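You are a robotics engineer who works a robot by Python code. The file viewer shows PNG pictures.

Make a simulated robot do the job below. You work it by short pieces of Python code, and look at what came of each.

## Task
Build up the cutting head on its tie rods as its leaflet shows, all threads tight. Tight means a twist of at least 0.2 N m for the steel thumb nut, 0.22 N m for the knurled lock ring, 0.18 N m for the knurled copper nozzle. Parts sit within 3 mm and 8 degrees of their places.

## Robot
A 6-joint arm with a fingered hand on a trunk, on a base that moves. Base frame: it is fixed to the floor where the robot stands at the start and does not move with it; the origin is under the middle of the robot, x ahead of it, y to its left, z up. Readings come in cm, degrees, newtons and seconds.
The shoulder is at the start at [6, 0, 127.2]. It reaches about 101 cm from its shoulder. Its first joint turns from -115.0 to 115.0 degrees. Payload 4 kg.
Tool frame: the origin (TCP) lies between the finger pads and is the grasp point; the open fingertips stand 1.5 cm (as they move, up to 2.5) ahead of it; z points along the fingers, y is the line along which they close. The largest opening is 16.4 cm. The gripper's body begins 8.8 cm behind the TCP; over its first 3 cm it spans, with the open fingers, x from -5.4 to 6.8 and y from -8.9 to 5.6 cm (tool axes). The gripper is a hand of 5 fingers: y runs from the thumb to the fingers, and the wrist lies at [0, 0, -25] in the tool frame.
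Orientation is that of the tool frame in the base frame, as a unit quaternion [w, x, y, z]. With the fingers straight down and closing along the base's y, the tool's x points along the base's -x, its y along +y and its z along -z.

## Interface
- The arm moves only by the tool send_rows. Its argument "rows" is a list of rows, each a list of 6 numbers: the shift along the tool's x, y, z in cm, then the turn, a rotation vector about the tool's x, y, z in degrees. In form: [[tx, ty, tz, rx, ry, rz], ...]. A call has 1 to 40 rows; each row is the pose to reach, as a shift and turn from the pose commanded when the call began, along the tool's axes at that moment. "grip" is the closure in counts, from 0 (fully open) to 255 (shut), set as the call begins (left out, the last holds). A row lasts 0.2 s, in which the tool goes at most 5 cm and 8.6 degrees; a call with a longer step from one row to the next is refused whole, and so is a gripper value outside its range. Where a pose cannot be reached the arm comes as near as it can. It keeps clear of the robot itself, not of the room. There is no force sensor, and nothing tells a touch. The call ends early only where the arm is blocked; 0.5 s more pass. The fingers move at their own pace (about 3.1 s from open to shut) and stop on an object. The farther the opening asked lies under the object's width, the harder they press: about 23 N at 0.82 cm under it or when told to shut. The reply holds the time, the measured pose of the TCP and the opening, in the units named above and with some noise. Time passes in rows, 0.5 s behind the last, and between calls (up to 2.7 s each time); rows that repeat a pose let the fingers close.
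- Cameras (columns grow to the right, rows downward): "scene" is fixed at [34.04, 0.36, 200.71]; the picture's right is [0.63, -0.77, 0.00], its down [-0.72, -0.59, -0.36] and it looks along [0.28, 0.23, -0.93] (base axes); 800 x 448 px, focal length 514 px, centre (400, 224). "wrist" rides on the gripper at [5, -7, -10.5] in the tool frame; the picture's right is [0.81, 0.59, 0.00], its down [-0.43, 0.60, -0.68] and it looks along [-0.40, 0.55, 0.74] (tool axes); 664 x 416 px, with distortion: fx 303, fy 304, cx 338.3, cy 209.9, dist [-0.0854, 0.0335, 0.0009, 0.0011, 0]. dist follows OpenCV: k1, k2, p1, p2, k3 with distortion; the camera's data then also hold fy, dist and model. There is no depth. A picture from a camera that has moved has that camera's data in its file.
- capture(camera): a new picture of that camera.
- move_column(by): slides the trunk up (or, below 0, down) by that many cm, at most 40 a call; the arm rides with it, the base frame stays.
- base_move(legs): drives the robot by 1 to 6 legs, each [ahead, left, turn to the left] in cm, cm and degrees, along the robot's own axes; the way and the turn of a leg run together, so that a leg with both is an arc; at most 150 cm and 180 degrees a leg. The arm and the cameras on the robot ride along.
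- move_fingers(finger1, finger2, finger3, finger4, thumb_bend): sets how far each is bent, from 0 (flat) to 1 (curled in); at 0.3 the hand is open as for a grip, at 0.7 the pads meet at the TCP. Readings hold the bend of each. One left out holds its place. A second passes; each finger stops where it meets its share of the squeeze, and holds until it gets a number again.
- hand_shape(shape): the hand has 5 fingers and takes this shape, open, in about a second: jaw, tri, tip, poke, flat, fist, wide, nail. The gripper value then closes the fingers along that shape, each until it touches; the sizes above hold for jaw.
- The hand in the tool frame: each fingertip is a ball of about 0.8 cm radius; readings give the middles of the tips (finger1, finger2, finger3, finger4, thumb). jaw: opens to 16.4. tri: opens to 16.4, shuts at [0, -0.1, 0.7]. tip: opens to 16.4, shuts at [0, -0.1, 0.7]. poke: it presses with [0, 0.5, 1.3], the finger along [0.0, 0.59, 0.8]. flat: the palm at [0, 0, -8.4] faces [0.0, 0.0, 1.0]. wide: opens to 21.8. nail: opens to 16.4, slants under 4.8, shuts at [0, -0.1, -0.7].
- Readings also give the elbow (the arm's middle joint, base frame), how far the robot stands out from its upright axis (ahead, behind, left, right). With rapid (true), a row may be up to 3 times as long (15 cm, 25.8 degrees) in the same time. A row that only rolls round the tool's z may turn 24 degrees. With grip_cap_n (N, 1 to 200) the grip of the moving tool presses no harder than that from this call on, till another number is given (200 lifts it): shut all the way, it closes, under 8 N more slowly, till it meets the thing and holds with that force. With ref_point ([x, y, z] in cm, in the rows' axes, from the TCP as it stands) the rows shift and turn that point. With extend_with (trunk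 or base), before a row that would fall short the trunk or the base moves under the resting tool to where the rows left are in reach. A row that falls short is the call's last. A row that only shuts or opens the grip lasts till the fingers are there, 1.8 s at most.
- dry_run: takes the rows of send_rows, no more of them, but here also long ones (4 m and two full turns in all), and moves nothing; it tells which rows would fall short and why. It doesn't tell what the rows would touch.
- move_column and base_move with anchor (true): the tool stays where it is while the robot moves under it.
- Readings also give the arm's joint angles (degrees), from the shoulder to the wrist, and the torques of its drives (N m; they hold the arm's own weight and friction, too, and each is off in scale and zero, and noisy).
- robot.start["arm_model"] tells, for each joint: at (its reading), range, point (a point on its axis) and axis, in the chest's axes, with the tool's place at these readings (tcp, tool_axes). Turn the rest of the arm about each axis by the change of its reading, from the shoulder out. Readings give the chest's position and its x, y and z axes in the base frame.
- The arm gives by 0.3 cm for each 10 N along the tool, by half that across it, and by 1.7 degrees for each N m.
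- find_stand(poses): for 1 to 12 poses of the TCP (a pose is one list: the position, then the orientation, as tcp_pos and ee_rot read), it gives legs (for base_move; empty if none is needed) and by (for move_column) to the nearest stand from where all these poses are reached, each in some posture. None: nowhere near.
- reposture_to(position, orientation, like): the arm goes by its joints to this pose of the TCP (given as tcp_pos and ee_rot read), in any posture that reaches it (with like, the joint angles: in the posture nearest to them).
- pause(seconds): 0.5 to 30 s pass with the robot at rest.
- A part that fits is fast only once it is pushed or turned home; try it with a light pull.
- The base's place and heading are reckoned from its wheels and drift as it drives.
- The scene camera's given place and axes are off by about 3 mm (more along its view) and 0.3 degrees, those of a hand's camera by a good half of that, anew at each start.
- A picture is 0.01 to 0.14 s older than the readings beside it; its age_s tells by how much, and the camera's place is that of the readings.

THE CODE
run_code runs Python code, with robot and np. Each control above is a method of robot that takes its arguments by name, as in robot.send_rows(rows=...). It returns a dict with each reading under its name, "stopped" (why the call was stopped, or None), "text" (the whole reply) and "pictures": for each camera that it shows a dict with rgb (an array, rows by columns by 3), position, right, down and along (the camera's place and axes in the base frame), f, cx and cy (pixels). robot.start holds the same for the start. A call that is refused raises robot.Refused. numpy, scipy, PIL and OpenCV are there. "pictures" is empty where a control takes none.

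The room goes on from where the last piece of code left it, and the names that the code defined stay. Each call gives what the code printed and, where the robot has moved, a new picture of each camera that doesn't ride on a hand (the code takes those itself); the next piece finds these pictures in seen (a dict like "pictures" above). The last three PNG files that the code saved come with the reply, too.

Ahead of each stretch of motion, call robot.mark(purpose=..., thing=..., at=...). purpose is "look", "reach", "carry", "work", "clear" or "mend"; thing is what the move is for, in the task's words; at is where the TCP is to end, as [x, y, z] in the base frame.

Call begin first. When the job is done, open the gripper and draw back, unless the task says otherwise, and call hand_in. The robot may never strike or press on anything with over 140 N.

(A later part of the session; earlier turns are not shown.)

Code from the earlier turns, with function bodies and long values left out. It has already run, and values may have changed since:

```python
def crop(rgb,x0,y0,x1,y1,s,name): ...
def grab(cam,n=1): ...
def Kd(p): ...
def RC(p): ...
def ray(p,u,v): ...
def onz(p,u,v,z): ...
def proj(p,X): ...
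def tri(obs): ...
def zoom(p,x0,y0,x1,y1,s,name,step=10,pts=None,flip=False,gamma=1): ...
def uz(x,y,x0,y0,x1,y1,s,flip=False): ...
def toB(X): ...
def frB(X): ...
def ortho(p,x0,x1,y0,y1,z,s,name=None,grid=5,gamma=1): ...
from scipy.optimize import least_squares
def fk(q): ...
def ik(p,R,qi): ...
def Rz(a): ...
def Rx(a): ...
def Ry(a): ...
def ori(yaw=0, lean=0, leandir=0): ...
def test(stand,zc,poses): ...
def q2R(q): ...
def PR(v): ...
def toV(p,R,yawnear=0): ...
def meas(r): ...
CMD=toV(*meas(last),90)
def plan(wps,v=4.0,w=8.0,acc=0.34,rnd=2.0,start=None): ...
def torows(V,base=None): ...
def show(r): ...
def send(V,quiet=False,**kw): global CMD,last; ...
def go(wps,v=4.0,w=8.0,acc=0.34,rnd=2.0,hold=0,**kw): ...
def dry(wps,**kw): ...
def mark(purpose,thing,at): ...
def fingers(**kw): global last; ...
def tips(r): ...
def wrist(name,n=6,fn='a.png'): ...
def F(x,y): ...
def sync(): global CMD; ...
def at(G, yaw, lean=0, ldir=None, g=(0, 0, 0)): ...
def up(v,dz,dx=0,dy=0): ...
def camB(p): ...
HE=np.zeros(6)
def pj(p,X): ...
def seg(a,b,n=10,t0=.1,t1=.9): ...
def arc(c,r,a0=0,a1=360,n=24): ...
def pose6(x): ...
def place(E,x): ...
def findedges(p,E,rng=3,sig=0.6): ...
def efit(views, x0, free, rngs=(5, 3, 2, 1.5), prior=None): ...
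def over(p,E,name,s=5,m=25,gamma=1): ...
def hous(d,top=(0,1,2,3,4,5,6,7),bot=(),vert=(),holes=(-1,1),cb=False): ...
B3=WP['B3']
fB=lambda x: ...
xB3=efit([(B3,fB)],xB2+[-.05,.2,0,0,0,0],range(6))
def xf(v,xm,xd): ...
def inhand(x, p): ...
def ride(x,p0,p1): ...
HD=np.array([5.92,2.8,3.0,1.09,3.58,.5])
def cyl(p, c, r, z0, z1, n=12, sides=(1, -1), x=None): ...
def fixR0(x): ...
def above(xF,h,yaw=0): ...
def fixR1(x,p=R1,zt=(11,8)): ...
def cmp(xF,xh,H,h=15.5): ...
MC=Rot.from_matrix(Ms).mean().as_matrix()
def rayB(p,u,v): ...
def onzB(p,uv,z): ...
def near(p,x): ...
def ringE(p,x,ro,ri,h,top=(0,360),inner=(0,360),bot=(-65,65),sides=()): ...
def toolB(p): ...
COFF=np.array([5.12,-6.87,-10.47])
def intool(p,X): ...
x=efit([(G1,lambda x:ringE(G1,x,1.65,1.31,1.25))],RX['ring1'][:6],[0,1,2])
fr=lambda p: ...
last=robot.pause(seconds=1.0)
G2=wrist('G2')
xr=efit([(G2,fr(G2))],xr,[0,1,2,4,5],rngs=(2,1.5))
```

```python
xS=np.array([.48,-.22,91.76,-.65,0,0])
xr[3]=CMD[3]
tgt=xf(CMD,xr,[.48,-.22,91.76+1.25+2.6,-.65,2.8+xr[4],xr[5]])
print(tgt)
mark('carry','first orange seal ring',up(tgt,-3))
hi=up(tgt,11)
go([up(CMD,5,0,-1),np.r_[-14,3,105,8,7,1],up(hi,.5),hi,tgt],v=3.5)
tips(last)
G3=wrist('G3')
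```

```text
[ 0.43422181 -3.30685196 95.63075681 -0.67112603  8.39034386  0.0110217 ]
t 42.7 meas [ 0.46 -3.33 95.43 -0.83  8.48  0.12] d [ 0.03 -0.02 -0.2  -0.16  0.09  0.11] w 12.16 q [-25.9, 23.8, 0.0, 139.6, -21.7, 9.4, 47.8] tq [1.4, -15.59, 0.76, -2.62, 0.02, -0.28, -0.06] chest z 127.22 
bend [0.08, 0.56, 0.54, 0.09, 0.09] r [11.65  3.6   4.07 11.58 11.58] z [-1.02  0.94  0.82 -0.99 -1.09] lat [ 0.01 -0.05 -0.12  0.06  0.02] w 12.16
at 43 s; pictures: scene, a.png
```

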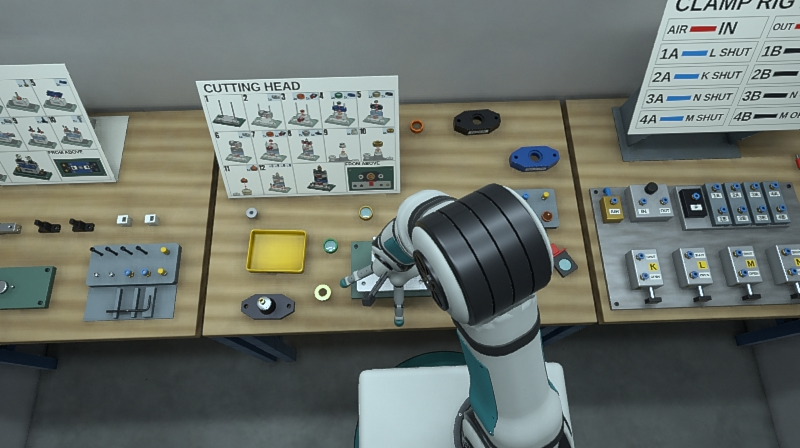

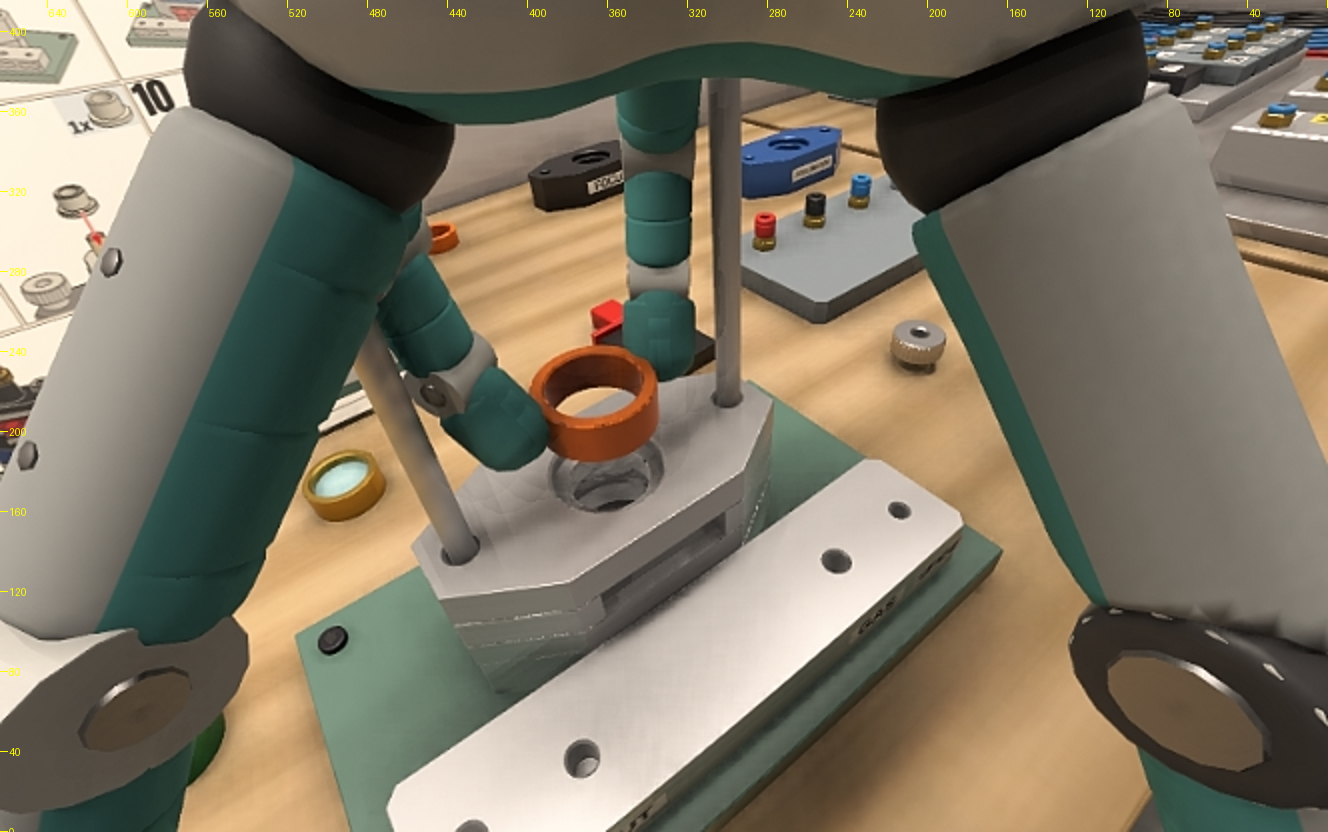

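```python
xr3=efit([(G3,fr(G3))],ride(xr,G2,G3),[0,1,2,4,5],rngs=(3,2,1.5));print(ride(xr,G2,G3).round(2),intool(G3,xr3[:3]))
fH=lambda x:np.r_[place(hous(HD,top=(0,1,2,3,(4,.6,.8),(6,.1,.3),7),vert=(1,),holes=()),x),cyl(G3,(4.8,0),.4,.5,8,15,x=x),cyl(G3,(-4.8,0),.4,.5,5,15,x=x)]
xH=efit([(G3,fH)],xS,range(6))
over(G3,np.r_[fH(xH),fr(G3)(xr3),place(arc([0,0,0],1.83),xH)],'b.png',s=8,m=15)
t,R=pose6(xr3);print('ring bottom',t+R@[0,0,-1.22])
```

```text
fit [ 0.8  -0.4  95.19 -0.8   3.17  0.31] med 0.09 in 0.95 sd [0.01 0.02 0.02 0.18 0.26]
[ 0.75 -0.49 95.23 -0.8   3.31  0.57] [-0.31952557  3.20221506  0.75985259]
fit [ 0.56 -0.33 92.03 -4.3  -4.03 -2.41] med 0.12 in 0.84 sd [0.01 0.02 0.02 0.19 0.19 0.14]
ring bottom [ 0.79603724 -0.32928081 93.96765562]
at 43 s; pictures: b.png
```

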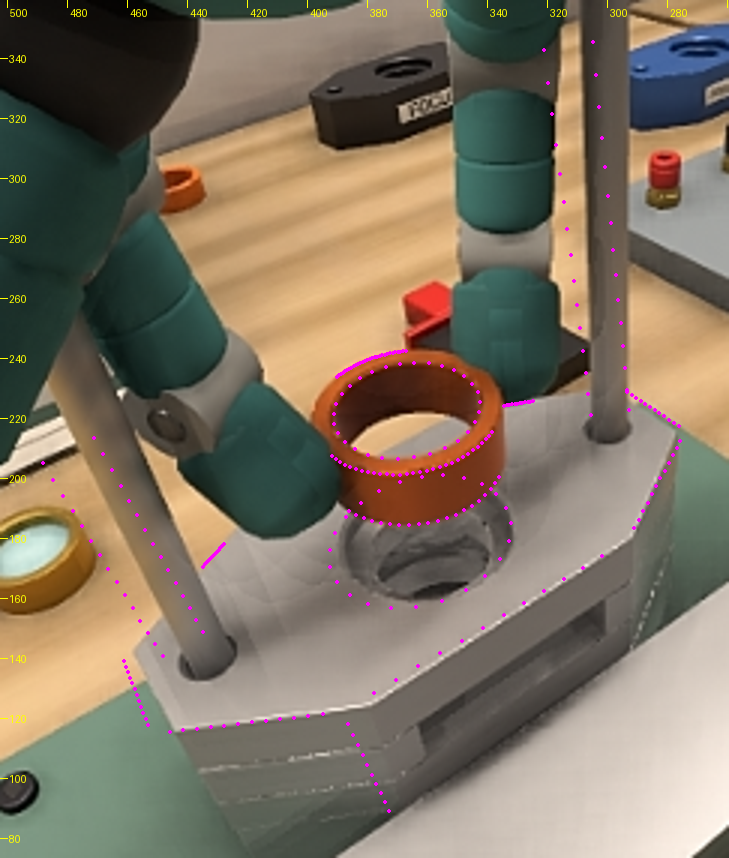

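```python
def pfit(p,pts,uvs,x0,free):
    x=np.array(x0,float);free=list(free);pts=np.array(pts,float);uvs=np.array(uvs,float)
    def res(y):
        z=x.copy();z[free]=y;t,R=pose6(z);return (pj(p,pts@R.T+t)-uvs).ravel()
    s=least_squares(res,x[free]);x[free]=s.x;print('pfit',x.round(2),abs(s.fun).max().round(2));return x
def corners(d):
    L,W,a,e=d[:4];return np.array([[-L,-e,0],[-a,-W,0],[a,-W,0],[L,-e,0],[L,e,0],[a,W,0],[-a,W,0],[-L,e,0]])
x=pfit(G3,corners(HD)[[0,1,2,3,7]],[F(441,599),F(567,581),F(738,472),F(773,404),F(413,546)],xS,[0,1,2,3])
xH=efit([(G3,fH)],x,range(6),rngs=(3,2,1.5))
over(G3,np.r_[fH(xH),fr(G3)(xr3),place(arc([0,0,0],1.83),xH)],'b.png',s=8,m=15)
```

```text
pfit [ 0.92  0.1  91.49 -0.85  0.    0.  ] 1.18
fit [ 0.86 -0.17 91.8  -0.55 -0.1   0.53] med 0.2 in 0.89 sd [0.   0.01 0.01 0.1  0.14 0.08]
at 43 s; pictures: b.png
```

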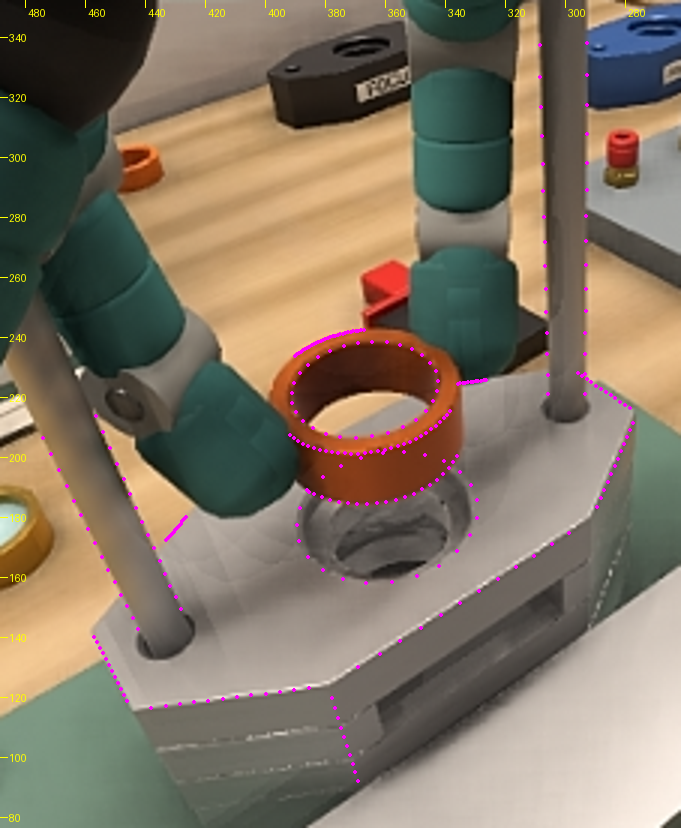

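```python
HE[:3]=MC@[.18,0,0];COFF=COFF+[.18,0,0]
xH=xH+[-.18,0,0,0,0,0];xr3=xr3+[-.18,0,0,0,0,0]
go([up(CMD,-1.9,.04,.13)],v=1.2)
G4=wrist('G4')
xr4=efit([(G4,fr(G4))],ride(xr3,G3,G4),[0,1,2,4,5],rngs=(3,2,1.5))
fH=lambda x:np.r_[place(hous(HD,top=(0,1,2,3,7),vert=(1,),holes=()),x),cyl(G4,(4.8,0),.4,.5,6,15,x=x),cyl(G4,(-4.8,0),.4,.5,3,15,x=x)]
xH4=efit([(G4,fH)],xH,range(6),rngs=(4,3,2,1.5))
over(G4,np.r_[fH(xH4),fr(G4)(xr4),place(arc([0,0,0],1.83),xH4)],'b.png',s=8,m=15)
t,R=pose6(xr4);print('ring bottom',t+R@[0,0,-1.22])
```

```text
t 43.9 meas [ 0.36 -3.16 93.74 -0.83  8.48  0.12] d [-0.11  0.02  0.01 -0.16  0.09  0.11] w 12.16 q [-25.9, 27.3, 0.0, 138.7, -29.7, 7.1, 55.8] tq [1.39, -16.23, 0.84, -2.51, -0.05, -0.28, -0.03] chest z 127.22 
fit [ 0.57 -0.22 93.46 -0.87  2.97  0.44] med 0.1 in 0.96 sd [0.01 0.02 0.02 0.18 0.25]
fit [ 0.71 -0.1  91.87 -0.25  0.74  0.34] med 0.19 in 0.92 sd [0.01 0.02 0.02 0.14 0.17 0.11]
ring bottom [ 0.55937386 -0.15840097 92.23879819]
at 44 s; pictures: scene, a.png, b.png
```

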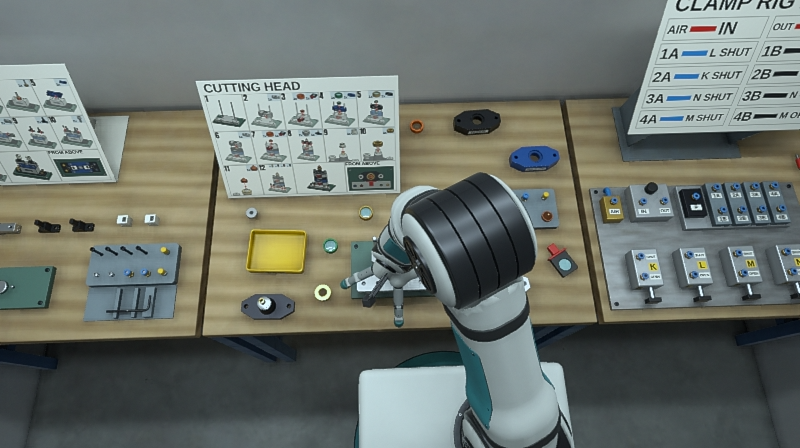

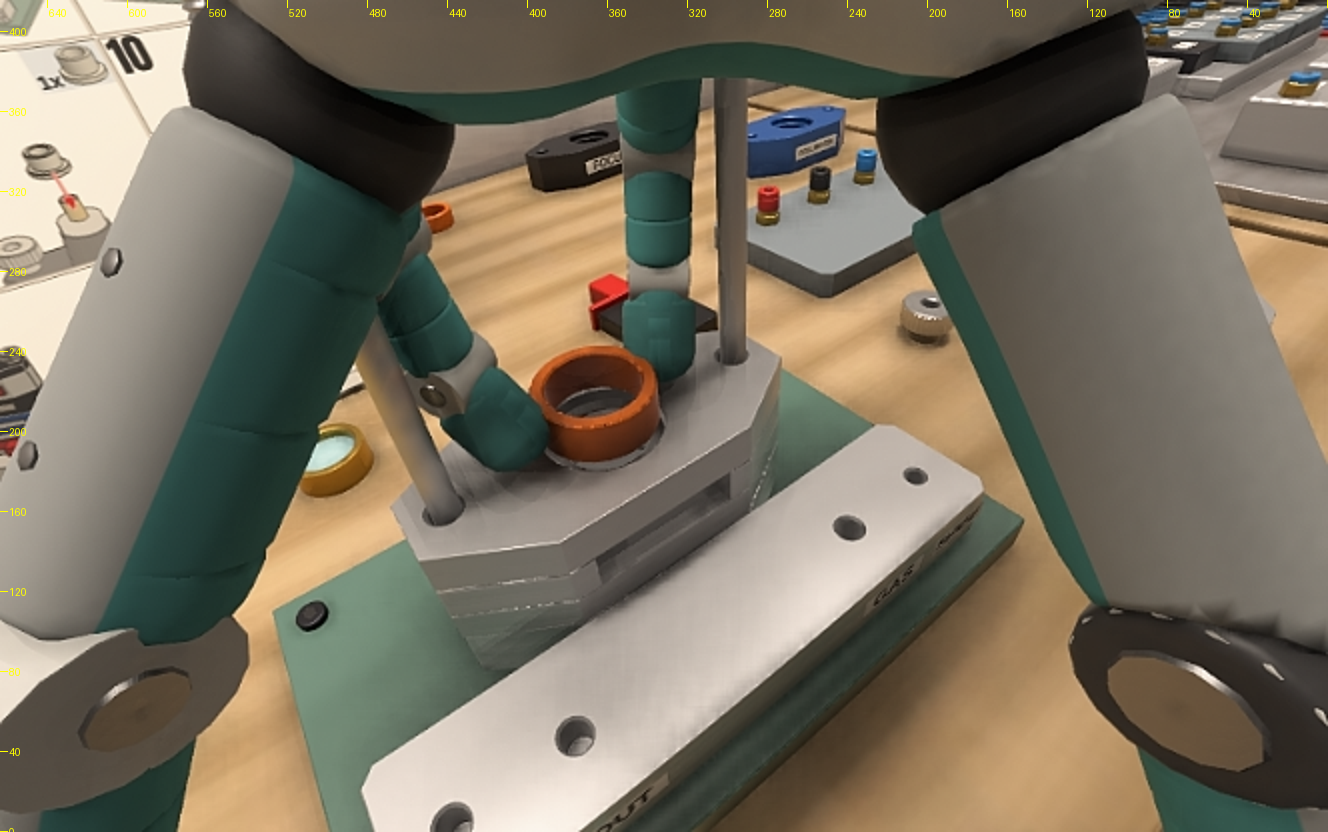

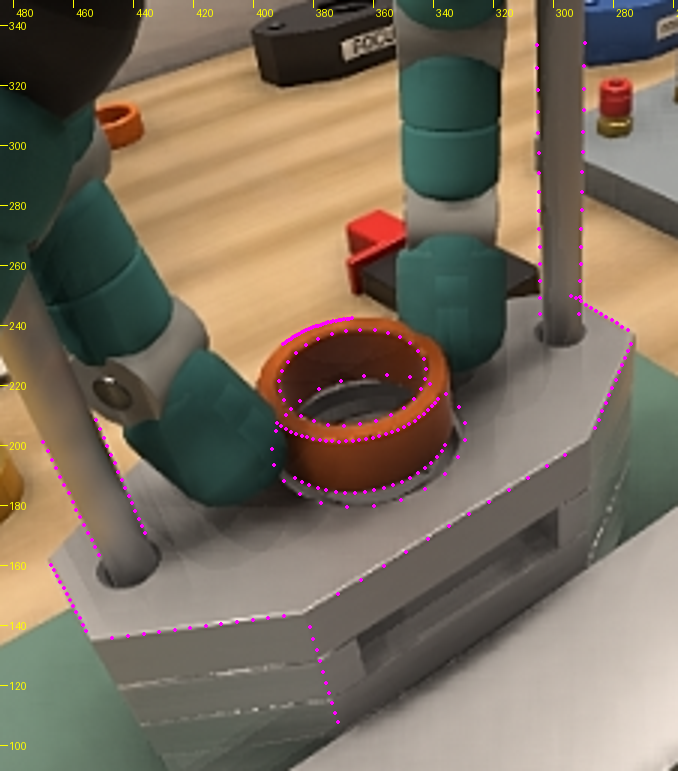

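```python
go([up(CMD,-.2,.11,.03),up(CMD,-.66,.11,.03)],v=.6,grip_cap_n=12)
G5=wrist('G5',fn=None)
xr5=efit([(G5,fr(G5))],ride(xr4,G4,G5),[0,1,2,4,5],rngs=(3,2,1.5));print(ride(xr4,G4,G5).round(2))
zoom(G5,310,150,430,260,8,'b.png',flip=True)
```

```text
t 44.7 meas [ 0.42 -3.12 93.35 -0.73  8.84  0.16] d [-0.16  0.03  0.28 -0.05  0.45  0.15] w 12.16 q [-25.8, 28.0, 0.0, 138.5, -34.3, 6.5, 60.2] tq [1.39, -13.81, 0.91, -1.78, 0.22, -0.12, -0.07] chest z 127.13 
fit [ 0.68 -0.12 93.18 -0.76  2.53  0.49] med 0.14 in 0.94 sd [0.01 0.03 0.03 0.2  0.27]
[ 0.68 -0.07 93.15 -0.76  3.28  0.38]
at 45 s; pictures: scene, b.png
```

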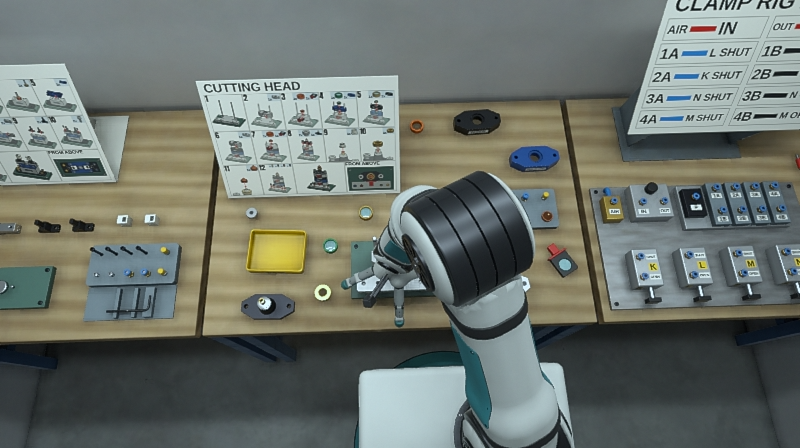

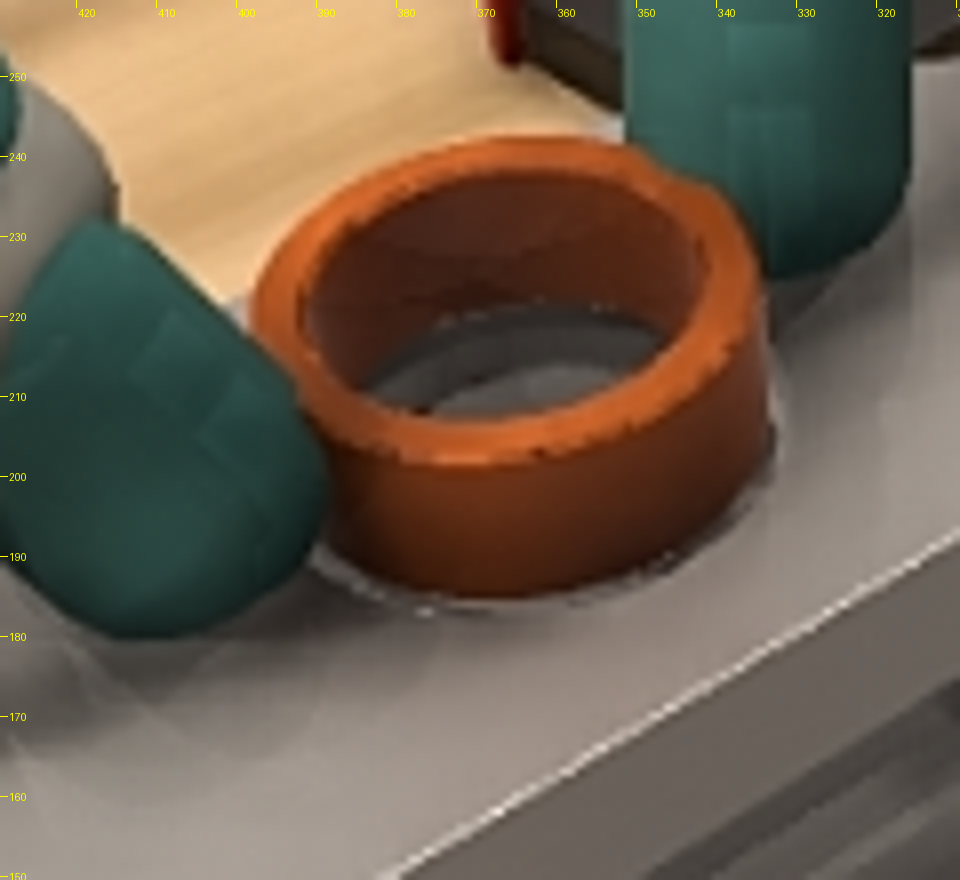

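```python
fH5=lambda x:place(hous(HD,top=(0,1,2,3,7),vert=(1,),holes=()),x)
xH5=efit([(G5,fH5)],xH4,[0,1,2,3],rngs=(4,3,2,1.5))
xH5=efit([(G5,fH5)],np.r_[xH5[:4],0,0],[0,1,2,3],rngs=(4,3,2,1.5))
E=place(np.r_[arc([0,0,0],1.83,n=40),arc([0,0,-.5],1.7,0,150,n=20),arc([0,0,-.5],1.25,0,150,n=20)],xH5)
zoom(G5,320,170,410,250,12,'a.png',flip=True,pts=pj(G5,E[:,:3]),gamma=.7)
E=place(np.r_[arc([0,0,0],1.83,n=40),arc([0,0,-.13],1.7,0,150,n=20),arc([0,0,-.5],1.7,0,150,n=20),arc([0,0,-.5],1.25,0,150,n=20)],xB3+[-.18,0,0,0,0,0])
zoom(B3,335,210,425,280,12,'b.png',flip=True,pts=pj(B3,E[:,:3]),gamma=.7)
t,R=toolB(G5);print(np.array(last['fingertips'])[1:3]@R.T+t);tips(last)
```

```text
fit [ 0.71 -0.02 91.87 -0.09  0.74  0.34] med 0.11 in 0.99 sd [0.   0.01 0.01 0.07]
fit [ 0.71 -0.01 91.83 -0.42  0.    0.  ] med 0.08 in 0.99 sd [0.   0.01 0.01 0.07]
[[-1.52468444 -0.22534183 92.90519227]
 [ 3.04922909 -0.03205656 93.04539129]]
bend [0.08, 0.56, 0.54, 0.09, 0.09] r [11.65  3.6   4.07 11.58 11.58] z [-1.02  0.94  0.82 -0.99 -1.09] lat [ 0.01 -0.05 -0.12  0.06  0.02] w 12.16
at 45 s; pictures: a.png, b.png
```

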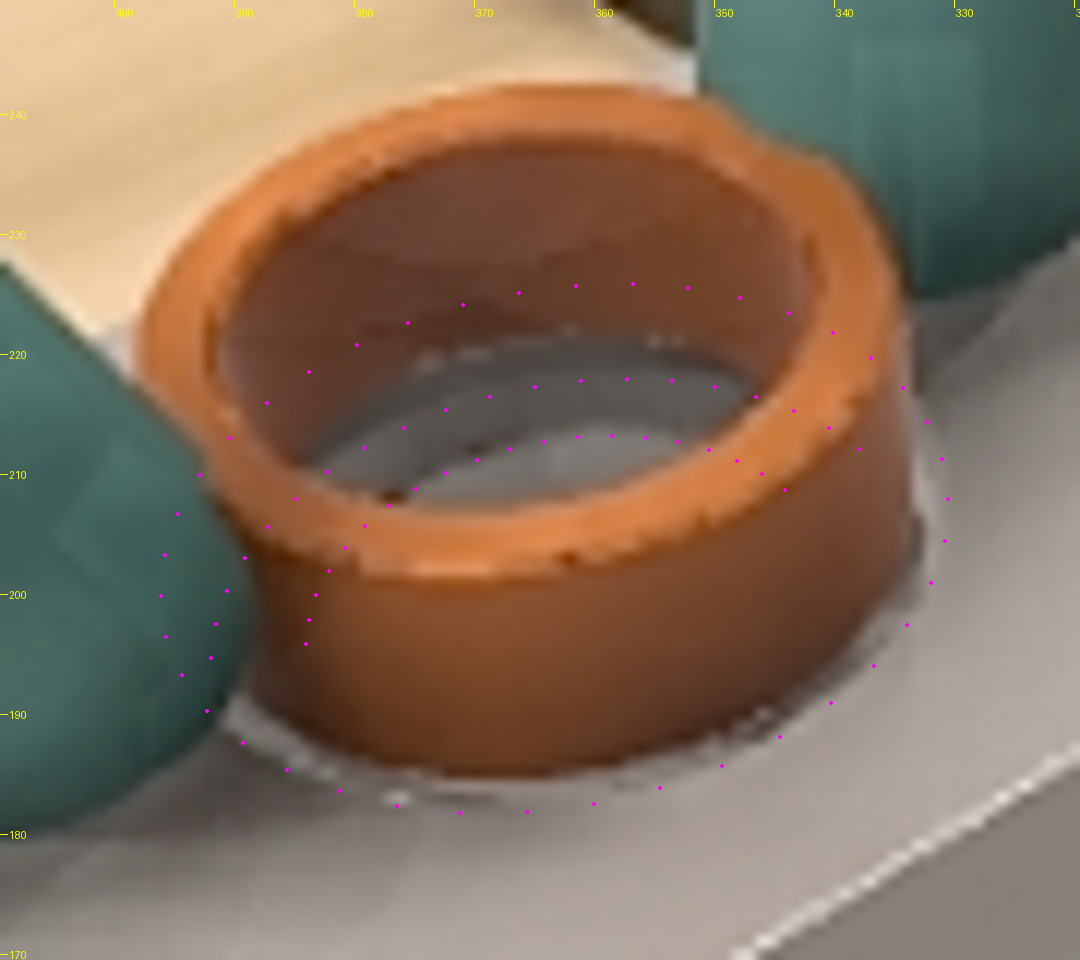

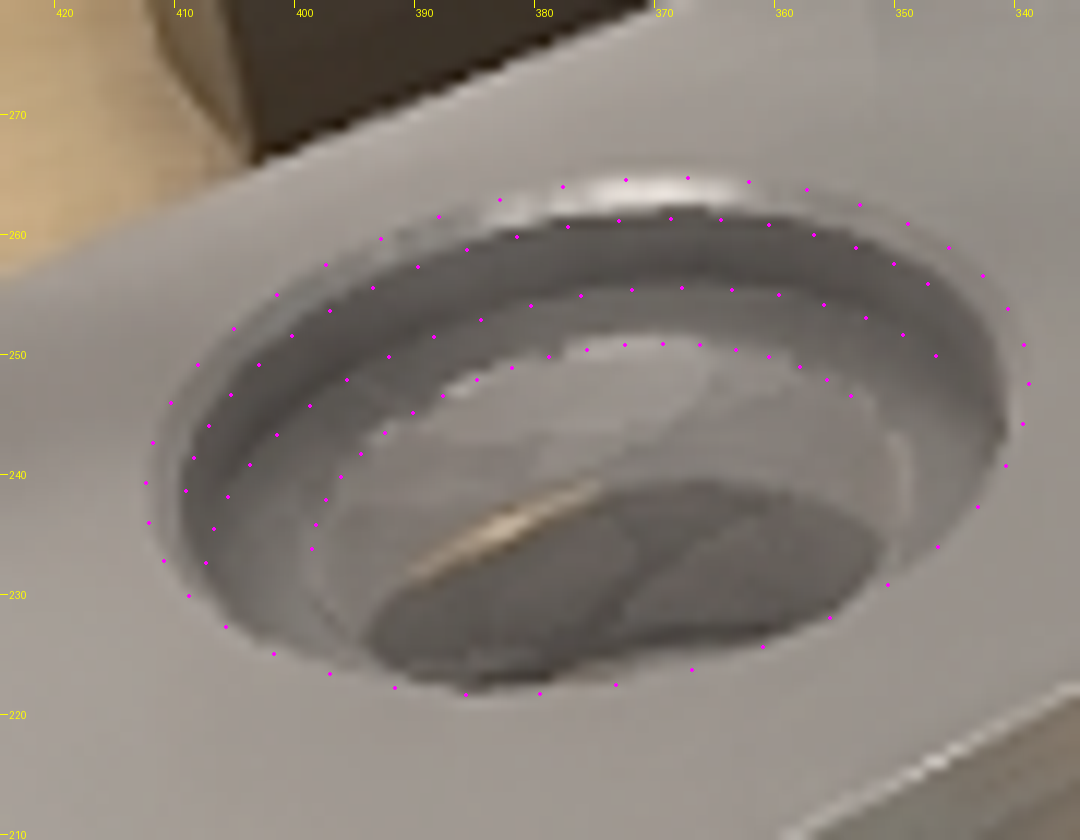

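```python
def ball(p,c,r,n=40):
    C=camB(p)[0];d=np.array(c)-C;D=np.linalg.norm(d);d/=D;a=np.cross(d,[0,0,1.]);a/=np.linalg.norm(a);b=np.cross(d,a);t=np.linspace(0,2*np.pi,n,endpoint=False)[:,None]
    rr=r*np.sqrt(1-(r/D)**2);return np.c_[c-d*r*r/D+rr*(a*np.cos(t)+b*np.sin(t)),-a*np.sin(t)+b*np.cos(t)]
t,R=toolB(G5);T=np.array(last['fingertips'])@R.T+t
E=np.r_[ball(G5,T[1],.8),ball(G5,T[2],.8)]
zoom(G5,305,165,450,280,9,'a.png',flip=True,pts=pj(G5,E[:,:3]),gamma=.6)
t,R=toolB(G2);T=np.array(G2['r']['fingertips'])@R.T+t;print(T)
E=np.r_[ball(G2,T[1],.8),ball(G2,T[2],.8)]
zoom(G2,305,165,450,280,9,'b.png',flip=True,pts=pj(G2,E[:,:3]),gamma=.6)
```

```text
[[-29.18425635   4.32977063  87.24295336]
 [-22.41059404  13.02729416  86.01373275]
 [-17.8926874   14.59547888  86.1049266 ]
 [ -7.85590316  10.15735043  87.20095488]
 [-16.40605082  -0.45241605  86.47878453]]
at 45 s; pictures: a.png, b.png
```

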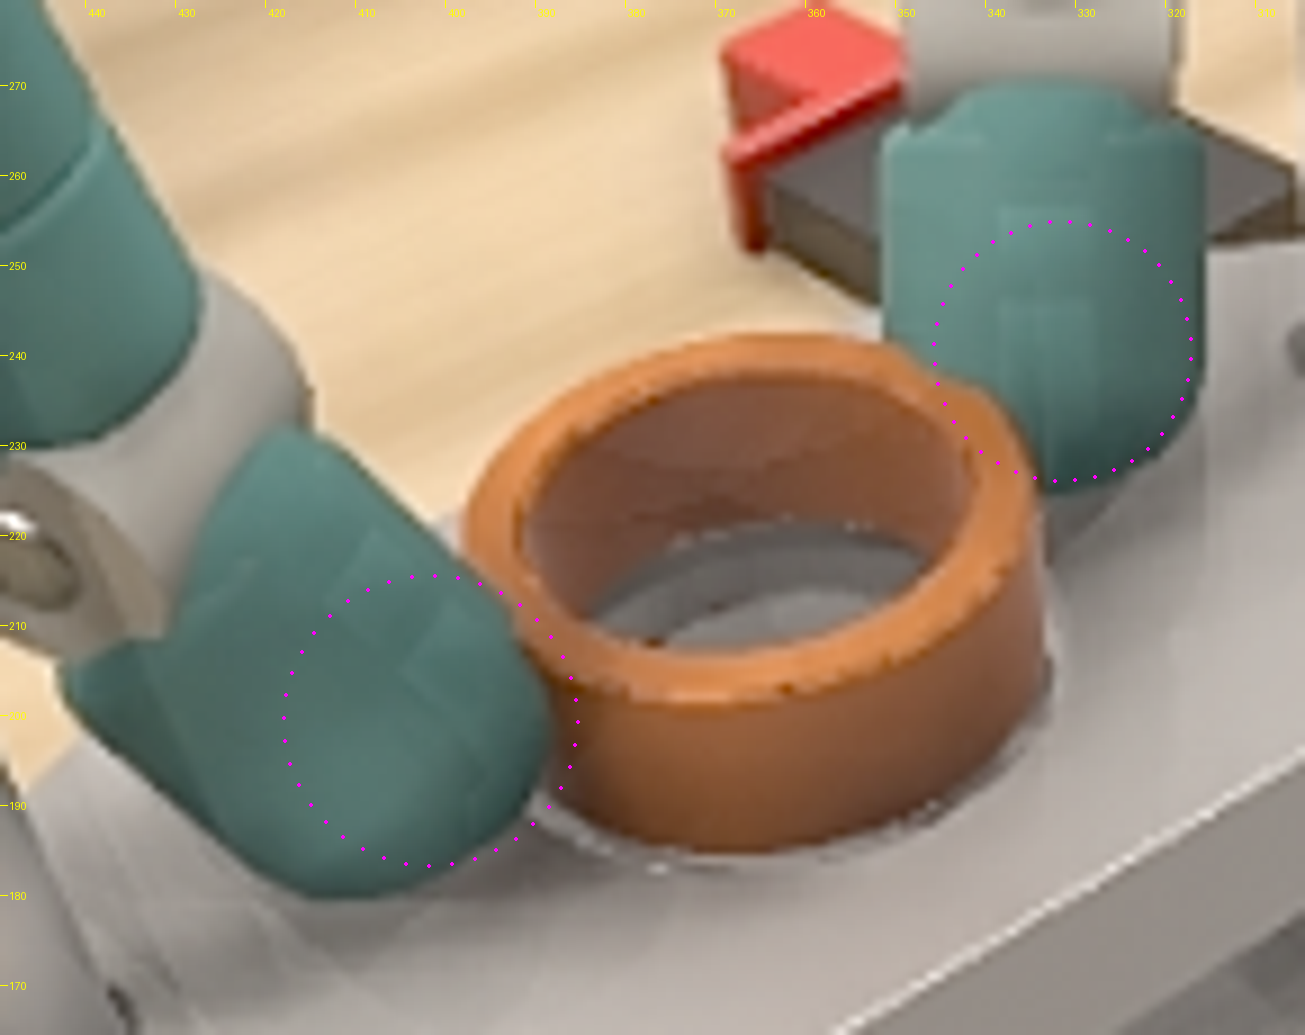

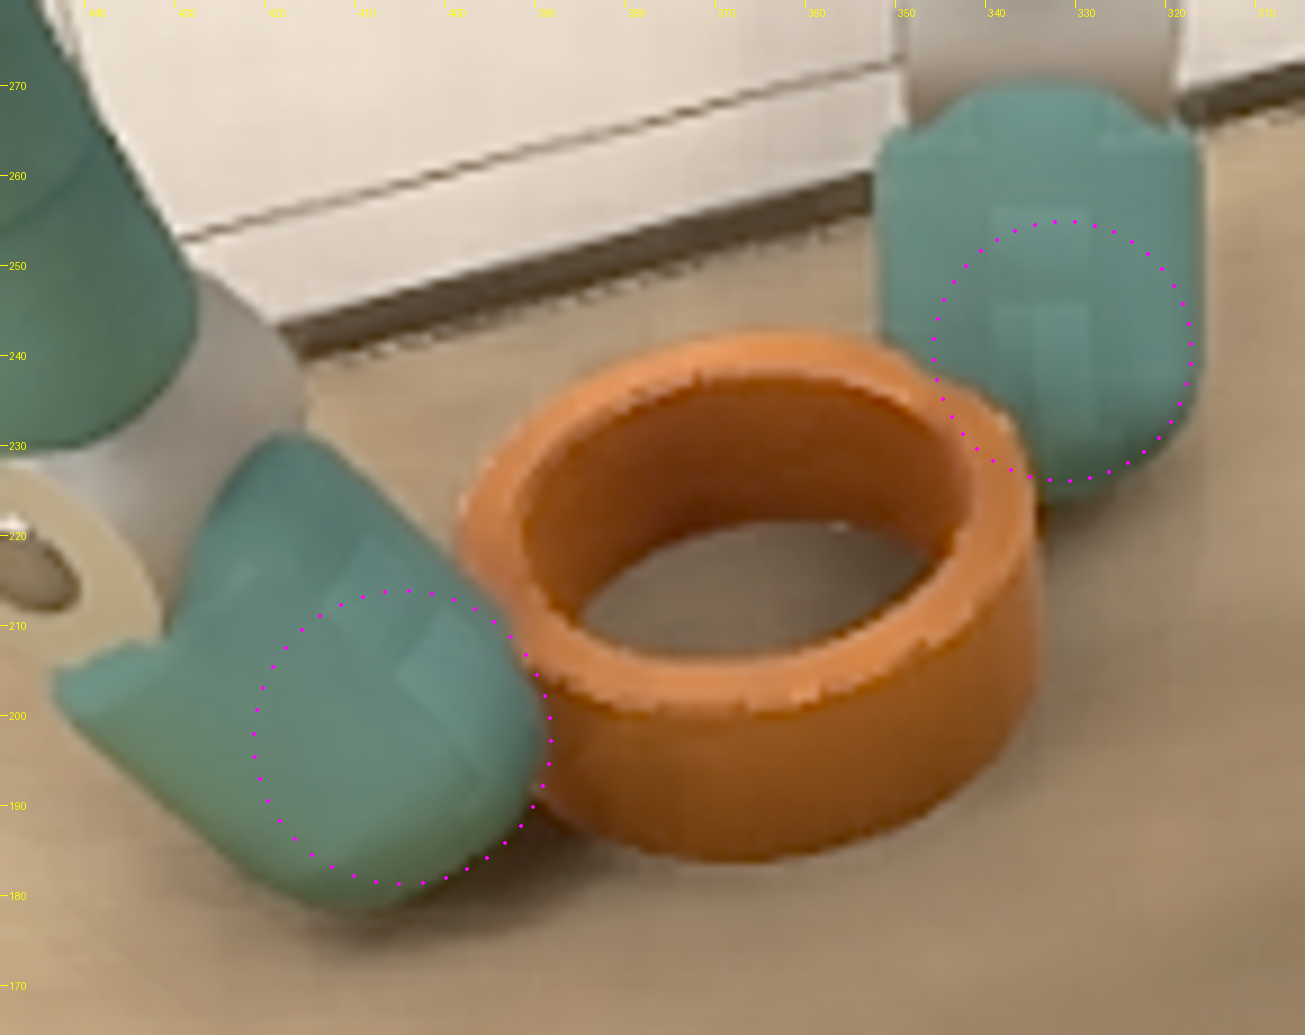

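```python
mark('clear','first orange seal ring',up(CMD,12))
go([up(CMD,.2)],v=1,quiet=True)
fingers(finger2=0.46,finger3=0.46);show(last)
G6=wrist('G6',fn=None)
zoom(G6,310,150,430,260,8,'b.png',flip=True)
xH6=efit([(G6,fH5)],np.r_[xH5[:4],0,0],[0,1,2,3],rngs=(4,3,2,1.5))
```

```text
bend [0.08, 0.48, 0.47, 0.09, 0.09] r [11.65  5.29  5.47 11.58 11.58] z [-1.02  0.9   0.98 -0.99 -1.09] lat [ 0.01  0.07 -0.03  0.06  0.02] w 12.16
t 46.3 meas [ 0.62 -3.11 93.21 -0.83  8.63  0.06] d [ 0.04  0.04 -0.06 -0.16  0.24  0.05] w 12.16 q [-25.7, 28.1, 0.0, 138.4, -32.6, 6.5, 58.5] tq [1.16, -15.54, 0.69, -2.92, 0.12, -0.16, -0.07] chest z 127.11 
fit [ 0.68 -0.05 91.89 -0.52  0.    0.  ] med 0.08 in 0.97 sd [0.   0.01 0.01 0.07]
at 46 s; pictures: scene, b.png
```

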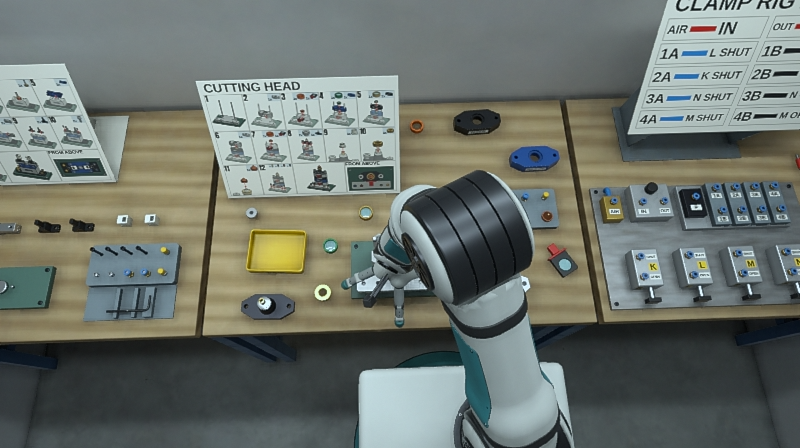

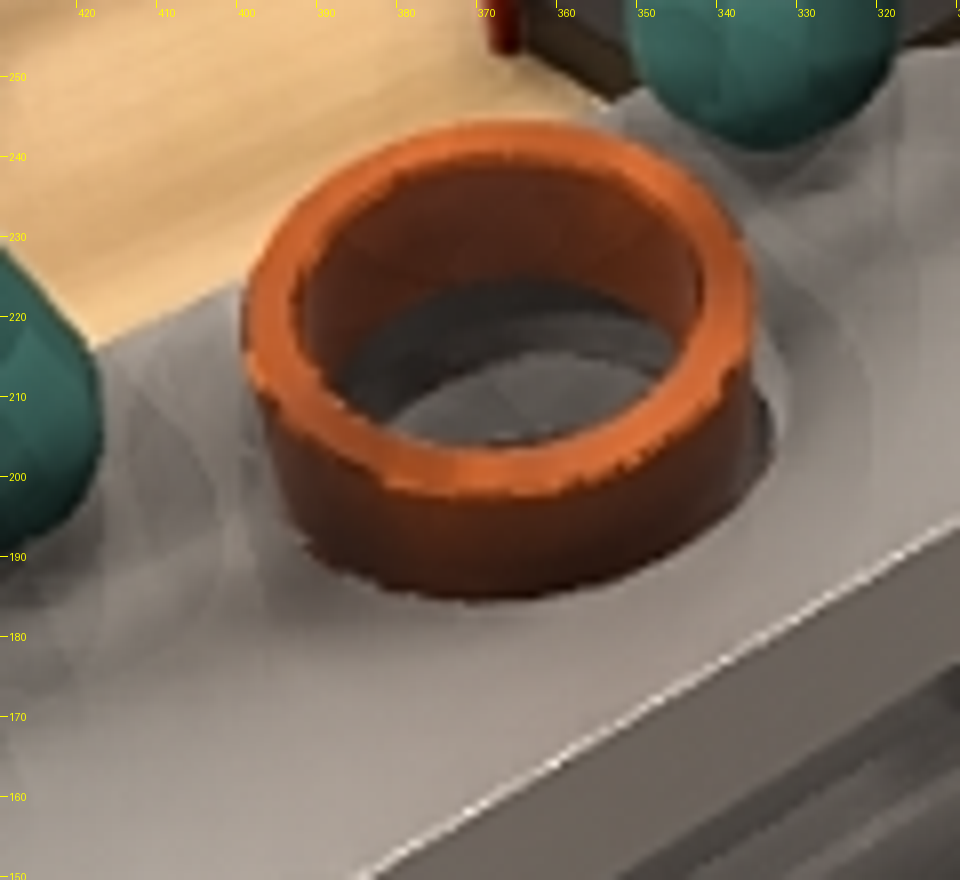

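```python
fr6=lambda x:ringE(G6,x,1.66,1.29,1.22,top=(0,360),inner=(0,360),bot=None)
x=efit([(G6,fr6)],[.6,.05,92.95,0,10,3],[0,1,2,4,5],rngs=(5,4,3,2,1.5))
over(G6,fr6(x),'b.png',s=10,m=20)
t,R=pose6(x);print('bottom centre',t+R@[0,0,-1.22]-xH6[:3],'top',t-xH6[:3])
t,R=toolB(G6);print(np.array(last['fingertips'])[1:3]@R.T+t-xH6[:3])
```

```text
fit [ 0.55 -0.32 93.2   0.    9.56 -0.87] med 0.23 in 0.85 sd [0.02 0.05 0.04 0.39 0.38]
bottom centre [-0.1104928  -0.0744975   0.10569234] top [-0.12892355 -0.27706608  1.30861639]
[[-3.28878423  1.07056677  1.1876793 ]
 [ 3.12293624  1.15301349  1.10740935]]
at 46 s; pictures: b.png
```

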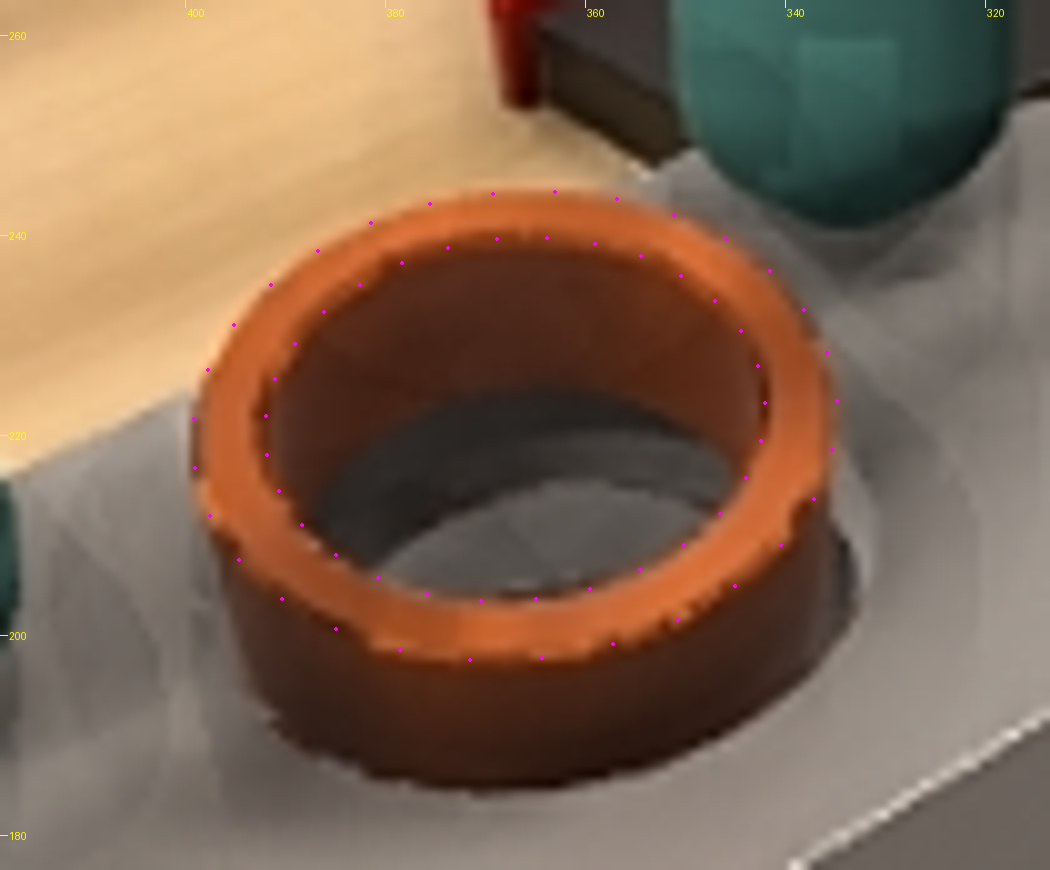

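```python
cS=xH6[:3].copy()
g3=np.array([-.588*5.7,.809*5.7,.65])
t=at(cS+[0,3.0,2.7],35.4,6,ldir=0,g=g3);print(t)
mark('mend','first orange seal ring',at(cS+[0,2.05,1.6],35.4,6,ldir=0,g=g3))
go([up(CMD,2.1)],v=2)
fingers(finger2=1.0)
a=at(cS+[0,1.6,3.3],35.4,6,ldir=0,g=g3)
dry([a,t])
```

```text
[ 0.62078488 -2.78219811 94.63946211 35.4         6.          0.        ]
t 47.4 meas [ 0.51 -3.05 95.36 -0.73  8.48  0.12] d [-0.07  0.1  -0.01 -0.05  0.09  0.11] w 12.16 q [-25.7, 24.2, 0.0, 139.2, -21.6, 9.5, 47.5] tq [1.25, -14.98, 0.81, -3.14, -0.08, -0.36, -0.04] chest z 127.12 
bend [0.08, 0.55, 0.47, 0.09, 0.09] r [11.65  3.92  5.47 11.58 11.58] z [-1.02  0.68  0.98 -0.99 -1.09] lat [ 0.01 -0.1  -0.03  0.06  0.02] w 12.16
7 rows
every row is in reach
fingertips at the last pose, as now bent (base frame): [[46.7, 19.1, 94.6], [57.0, 23.8, 94.1], [62.6, 23.7, 94.3], [68.1, 14.1, 95.9], [55.6, 8.8, 94.6]]
at 49 s; pictures: scene
```

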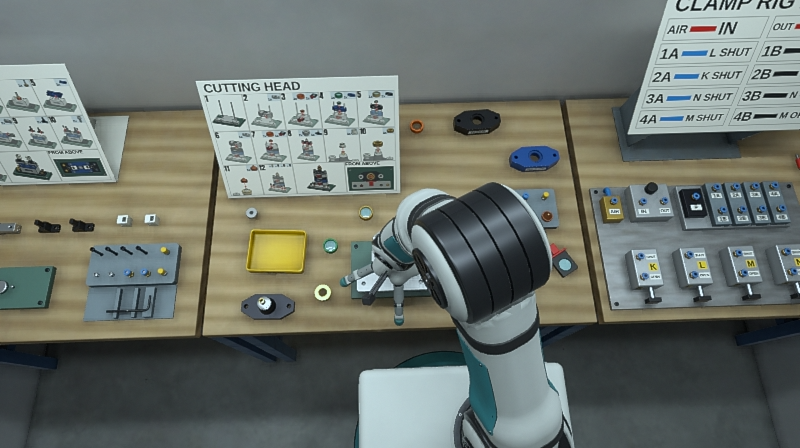

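```python
send([CMD],grip_cap_n=200,quiet=True);tips(last)
fingers(finger3=0.39)
p=wrist('G7')
```

```text
bend [0.08, 0.55, 0.47, 0.09, 0.09] r [11.65  3.74  5.47 11.58 11.58] z [-1.02  0.6   0.98 -0.99 -1.09] lat [ 0.01 -0.09 -0.03  0.06  0.02] w 12.16
bend [0.08, 0.55, 0.39, 0.09, 0.09] r [11.65  3.74  7.07 11.58 11.58] z [-1.02  0.6   0.71 -0.99 -1.09] lat [ 0.01 -0.09 -0.02  0.06  0.02] w 12.16
at 50 s; pictures: scene, a.png
```

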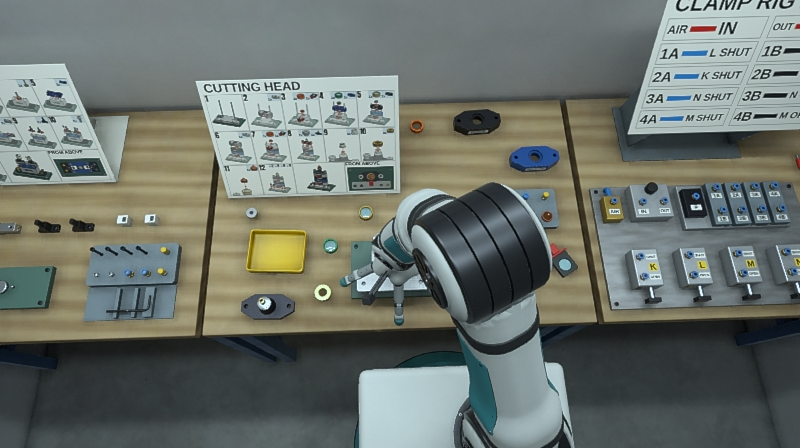

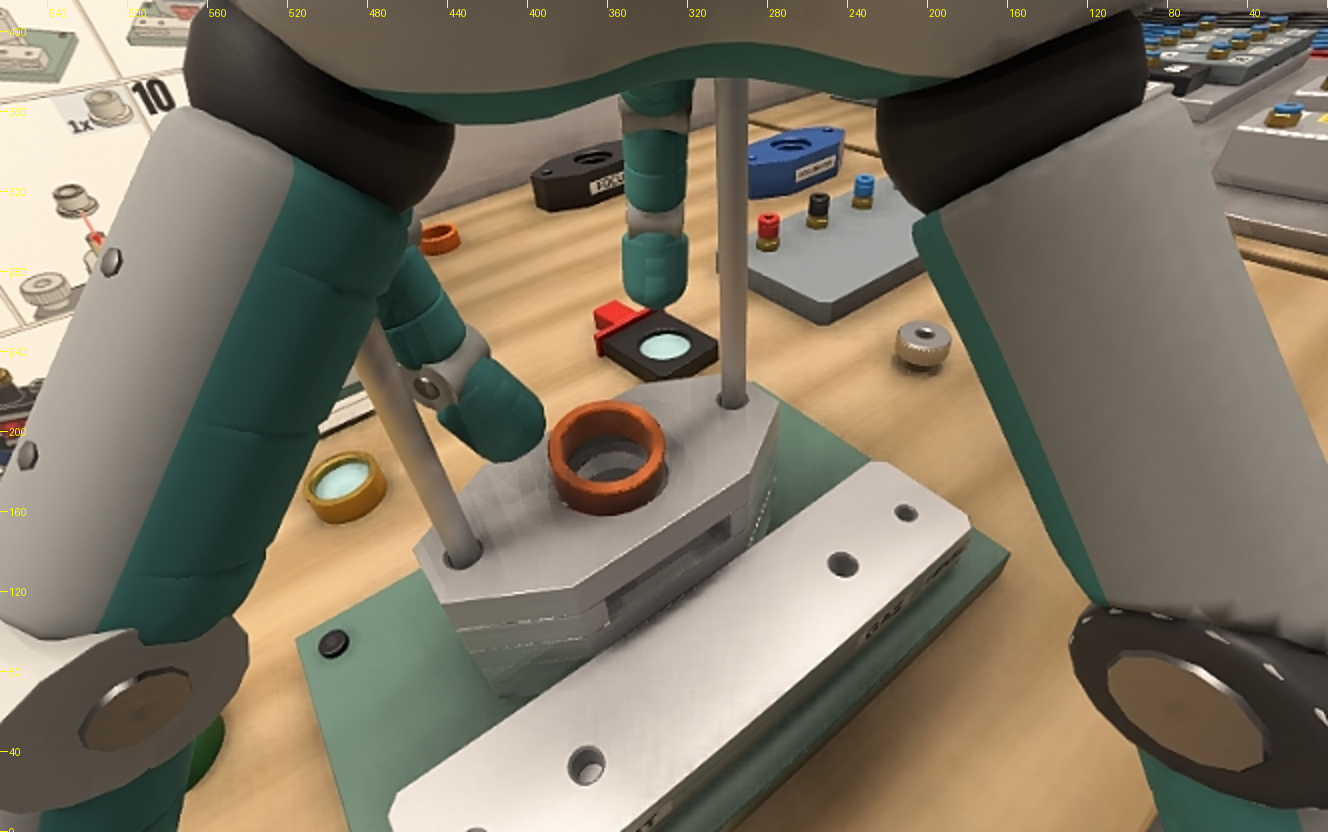

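```python
fingers(finger2=1.0);show(last)
p=wrist('G7')
```

```text
bend [0.08, 0.76, 0.39, 0.09, 0.09] r [11.65  0.34  7.07 11.58 11.58] z [-1.02 -0.67  0.71 -0.99 -1.09] lat [ 0.01  0.03 -0.02  0.06  0.02] w 12.16
t 51.1 meas [ 0.5  -3.07 95.37 -0.73  8.59  0.17] d [-0.08  0.08 -0.   -0.05  0.19  0.16] w 12.16 q [-25.8, 24.1, 0.0, 139.2, -22.1, 9.5, 48.0] tq [1.24, -15.35, 0.82, -2.93, 0.05, -0.2, -0.04] chest z 127.12
at 51 s; pictures: scene, a.png
```

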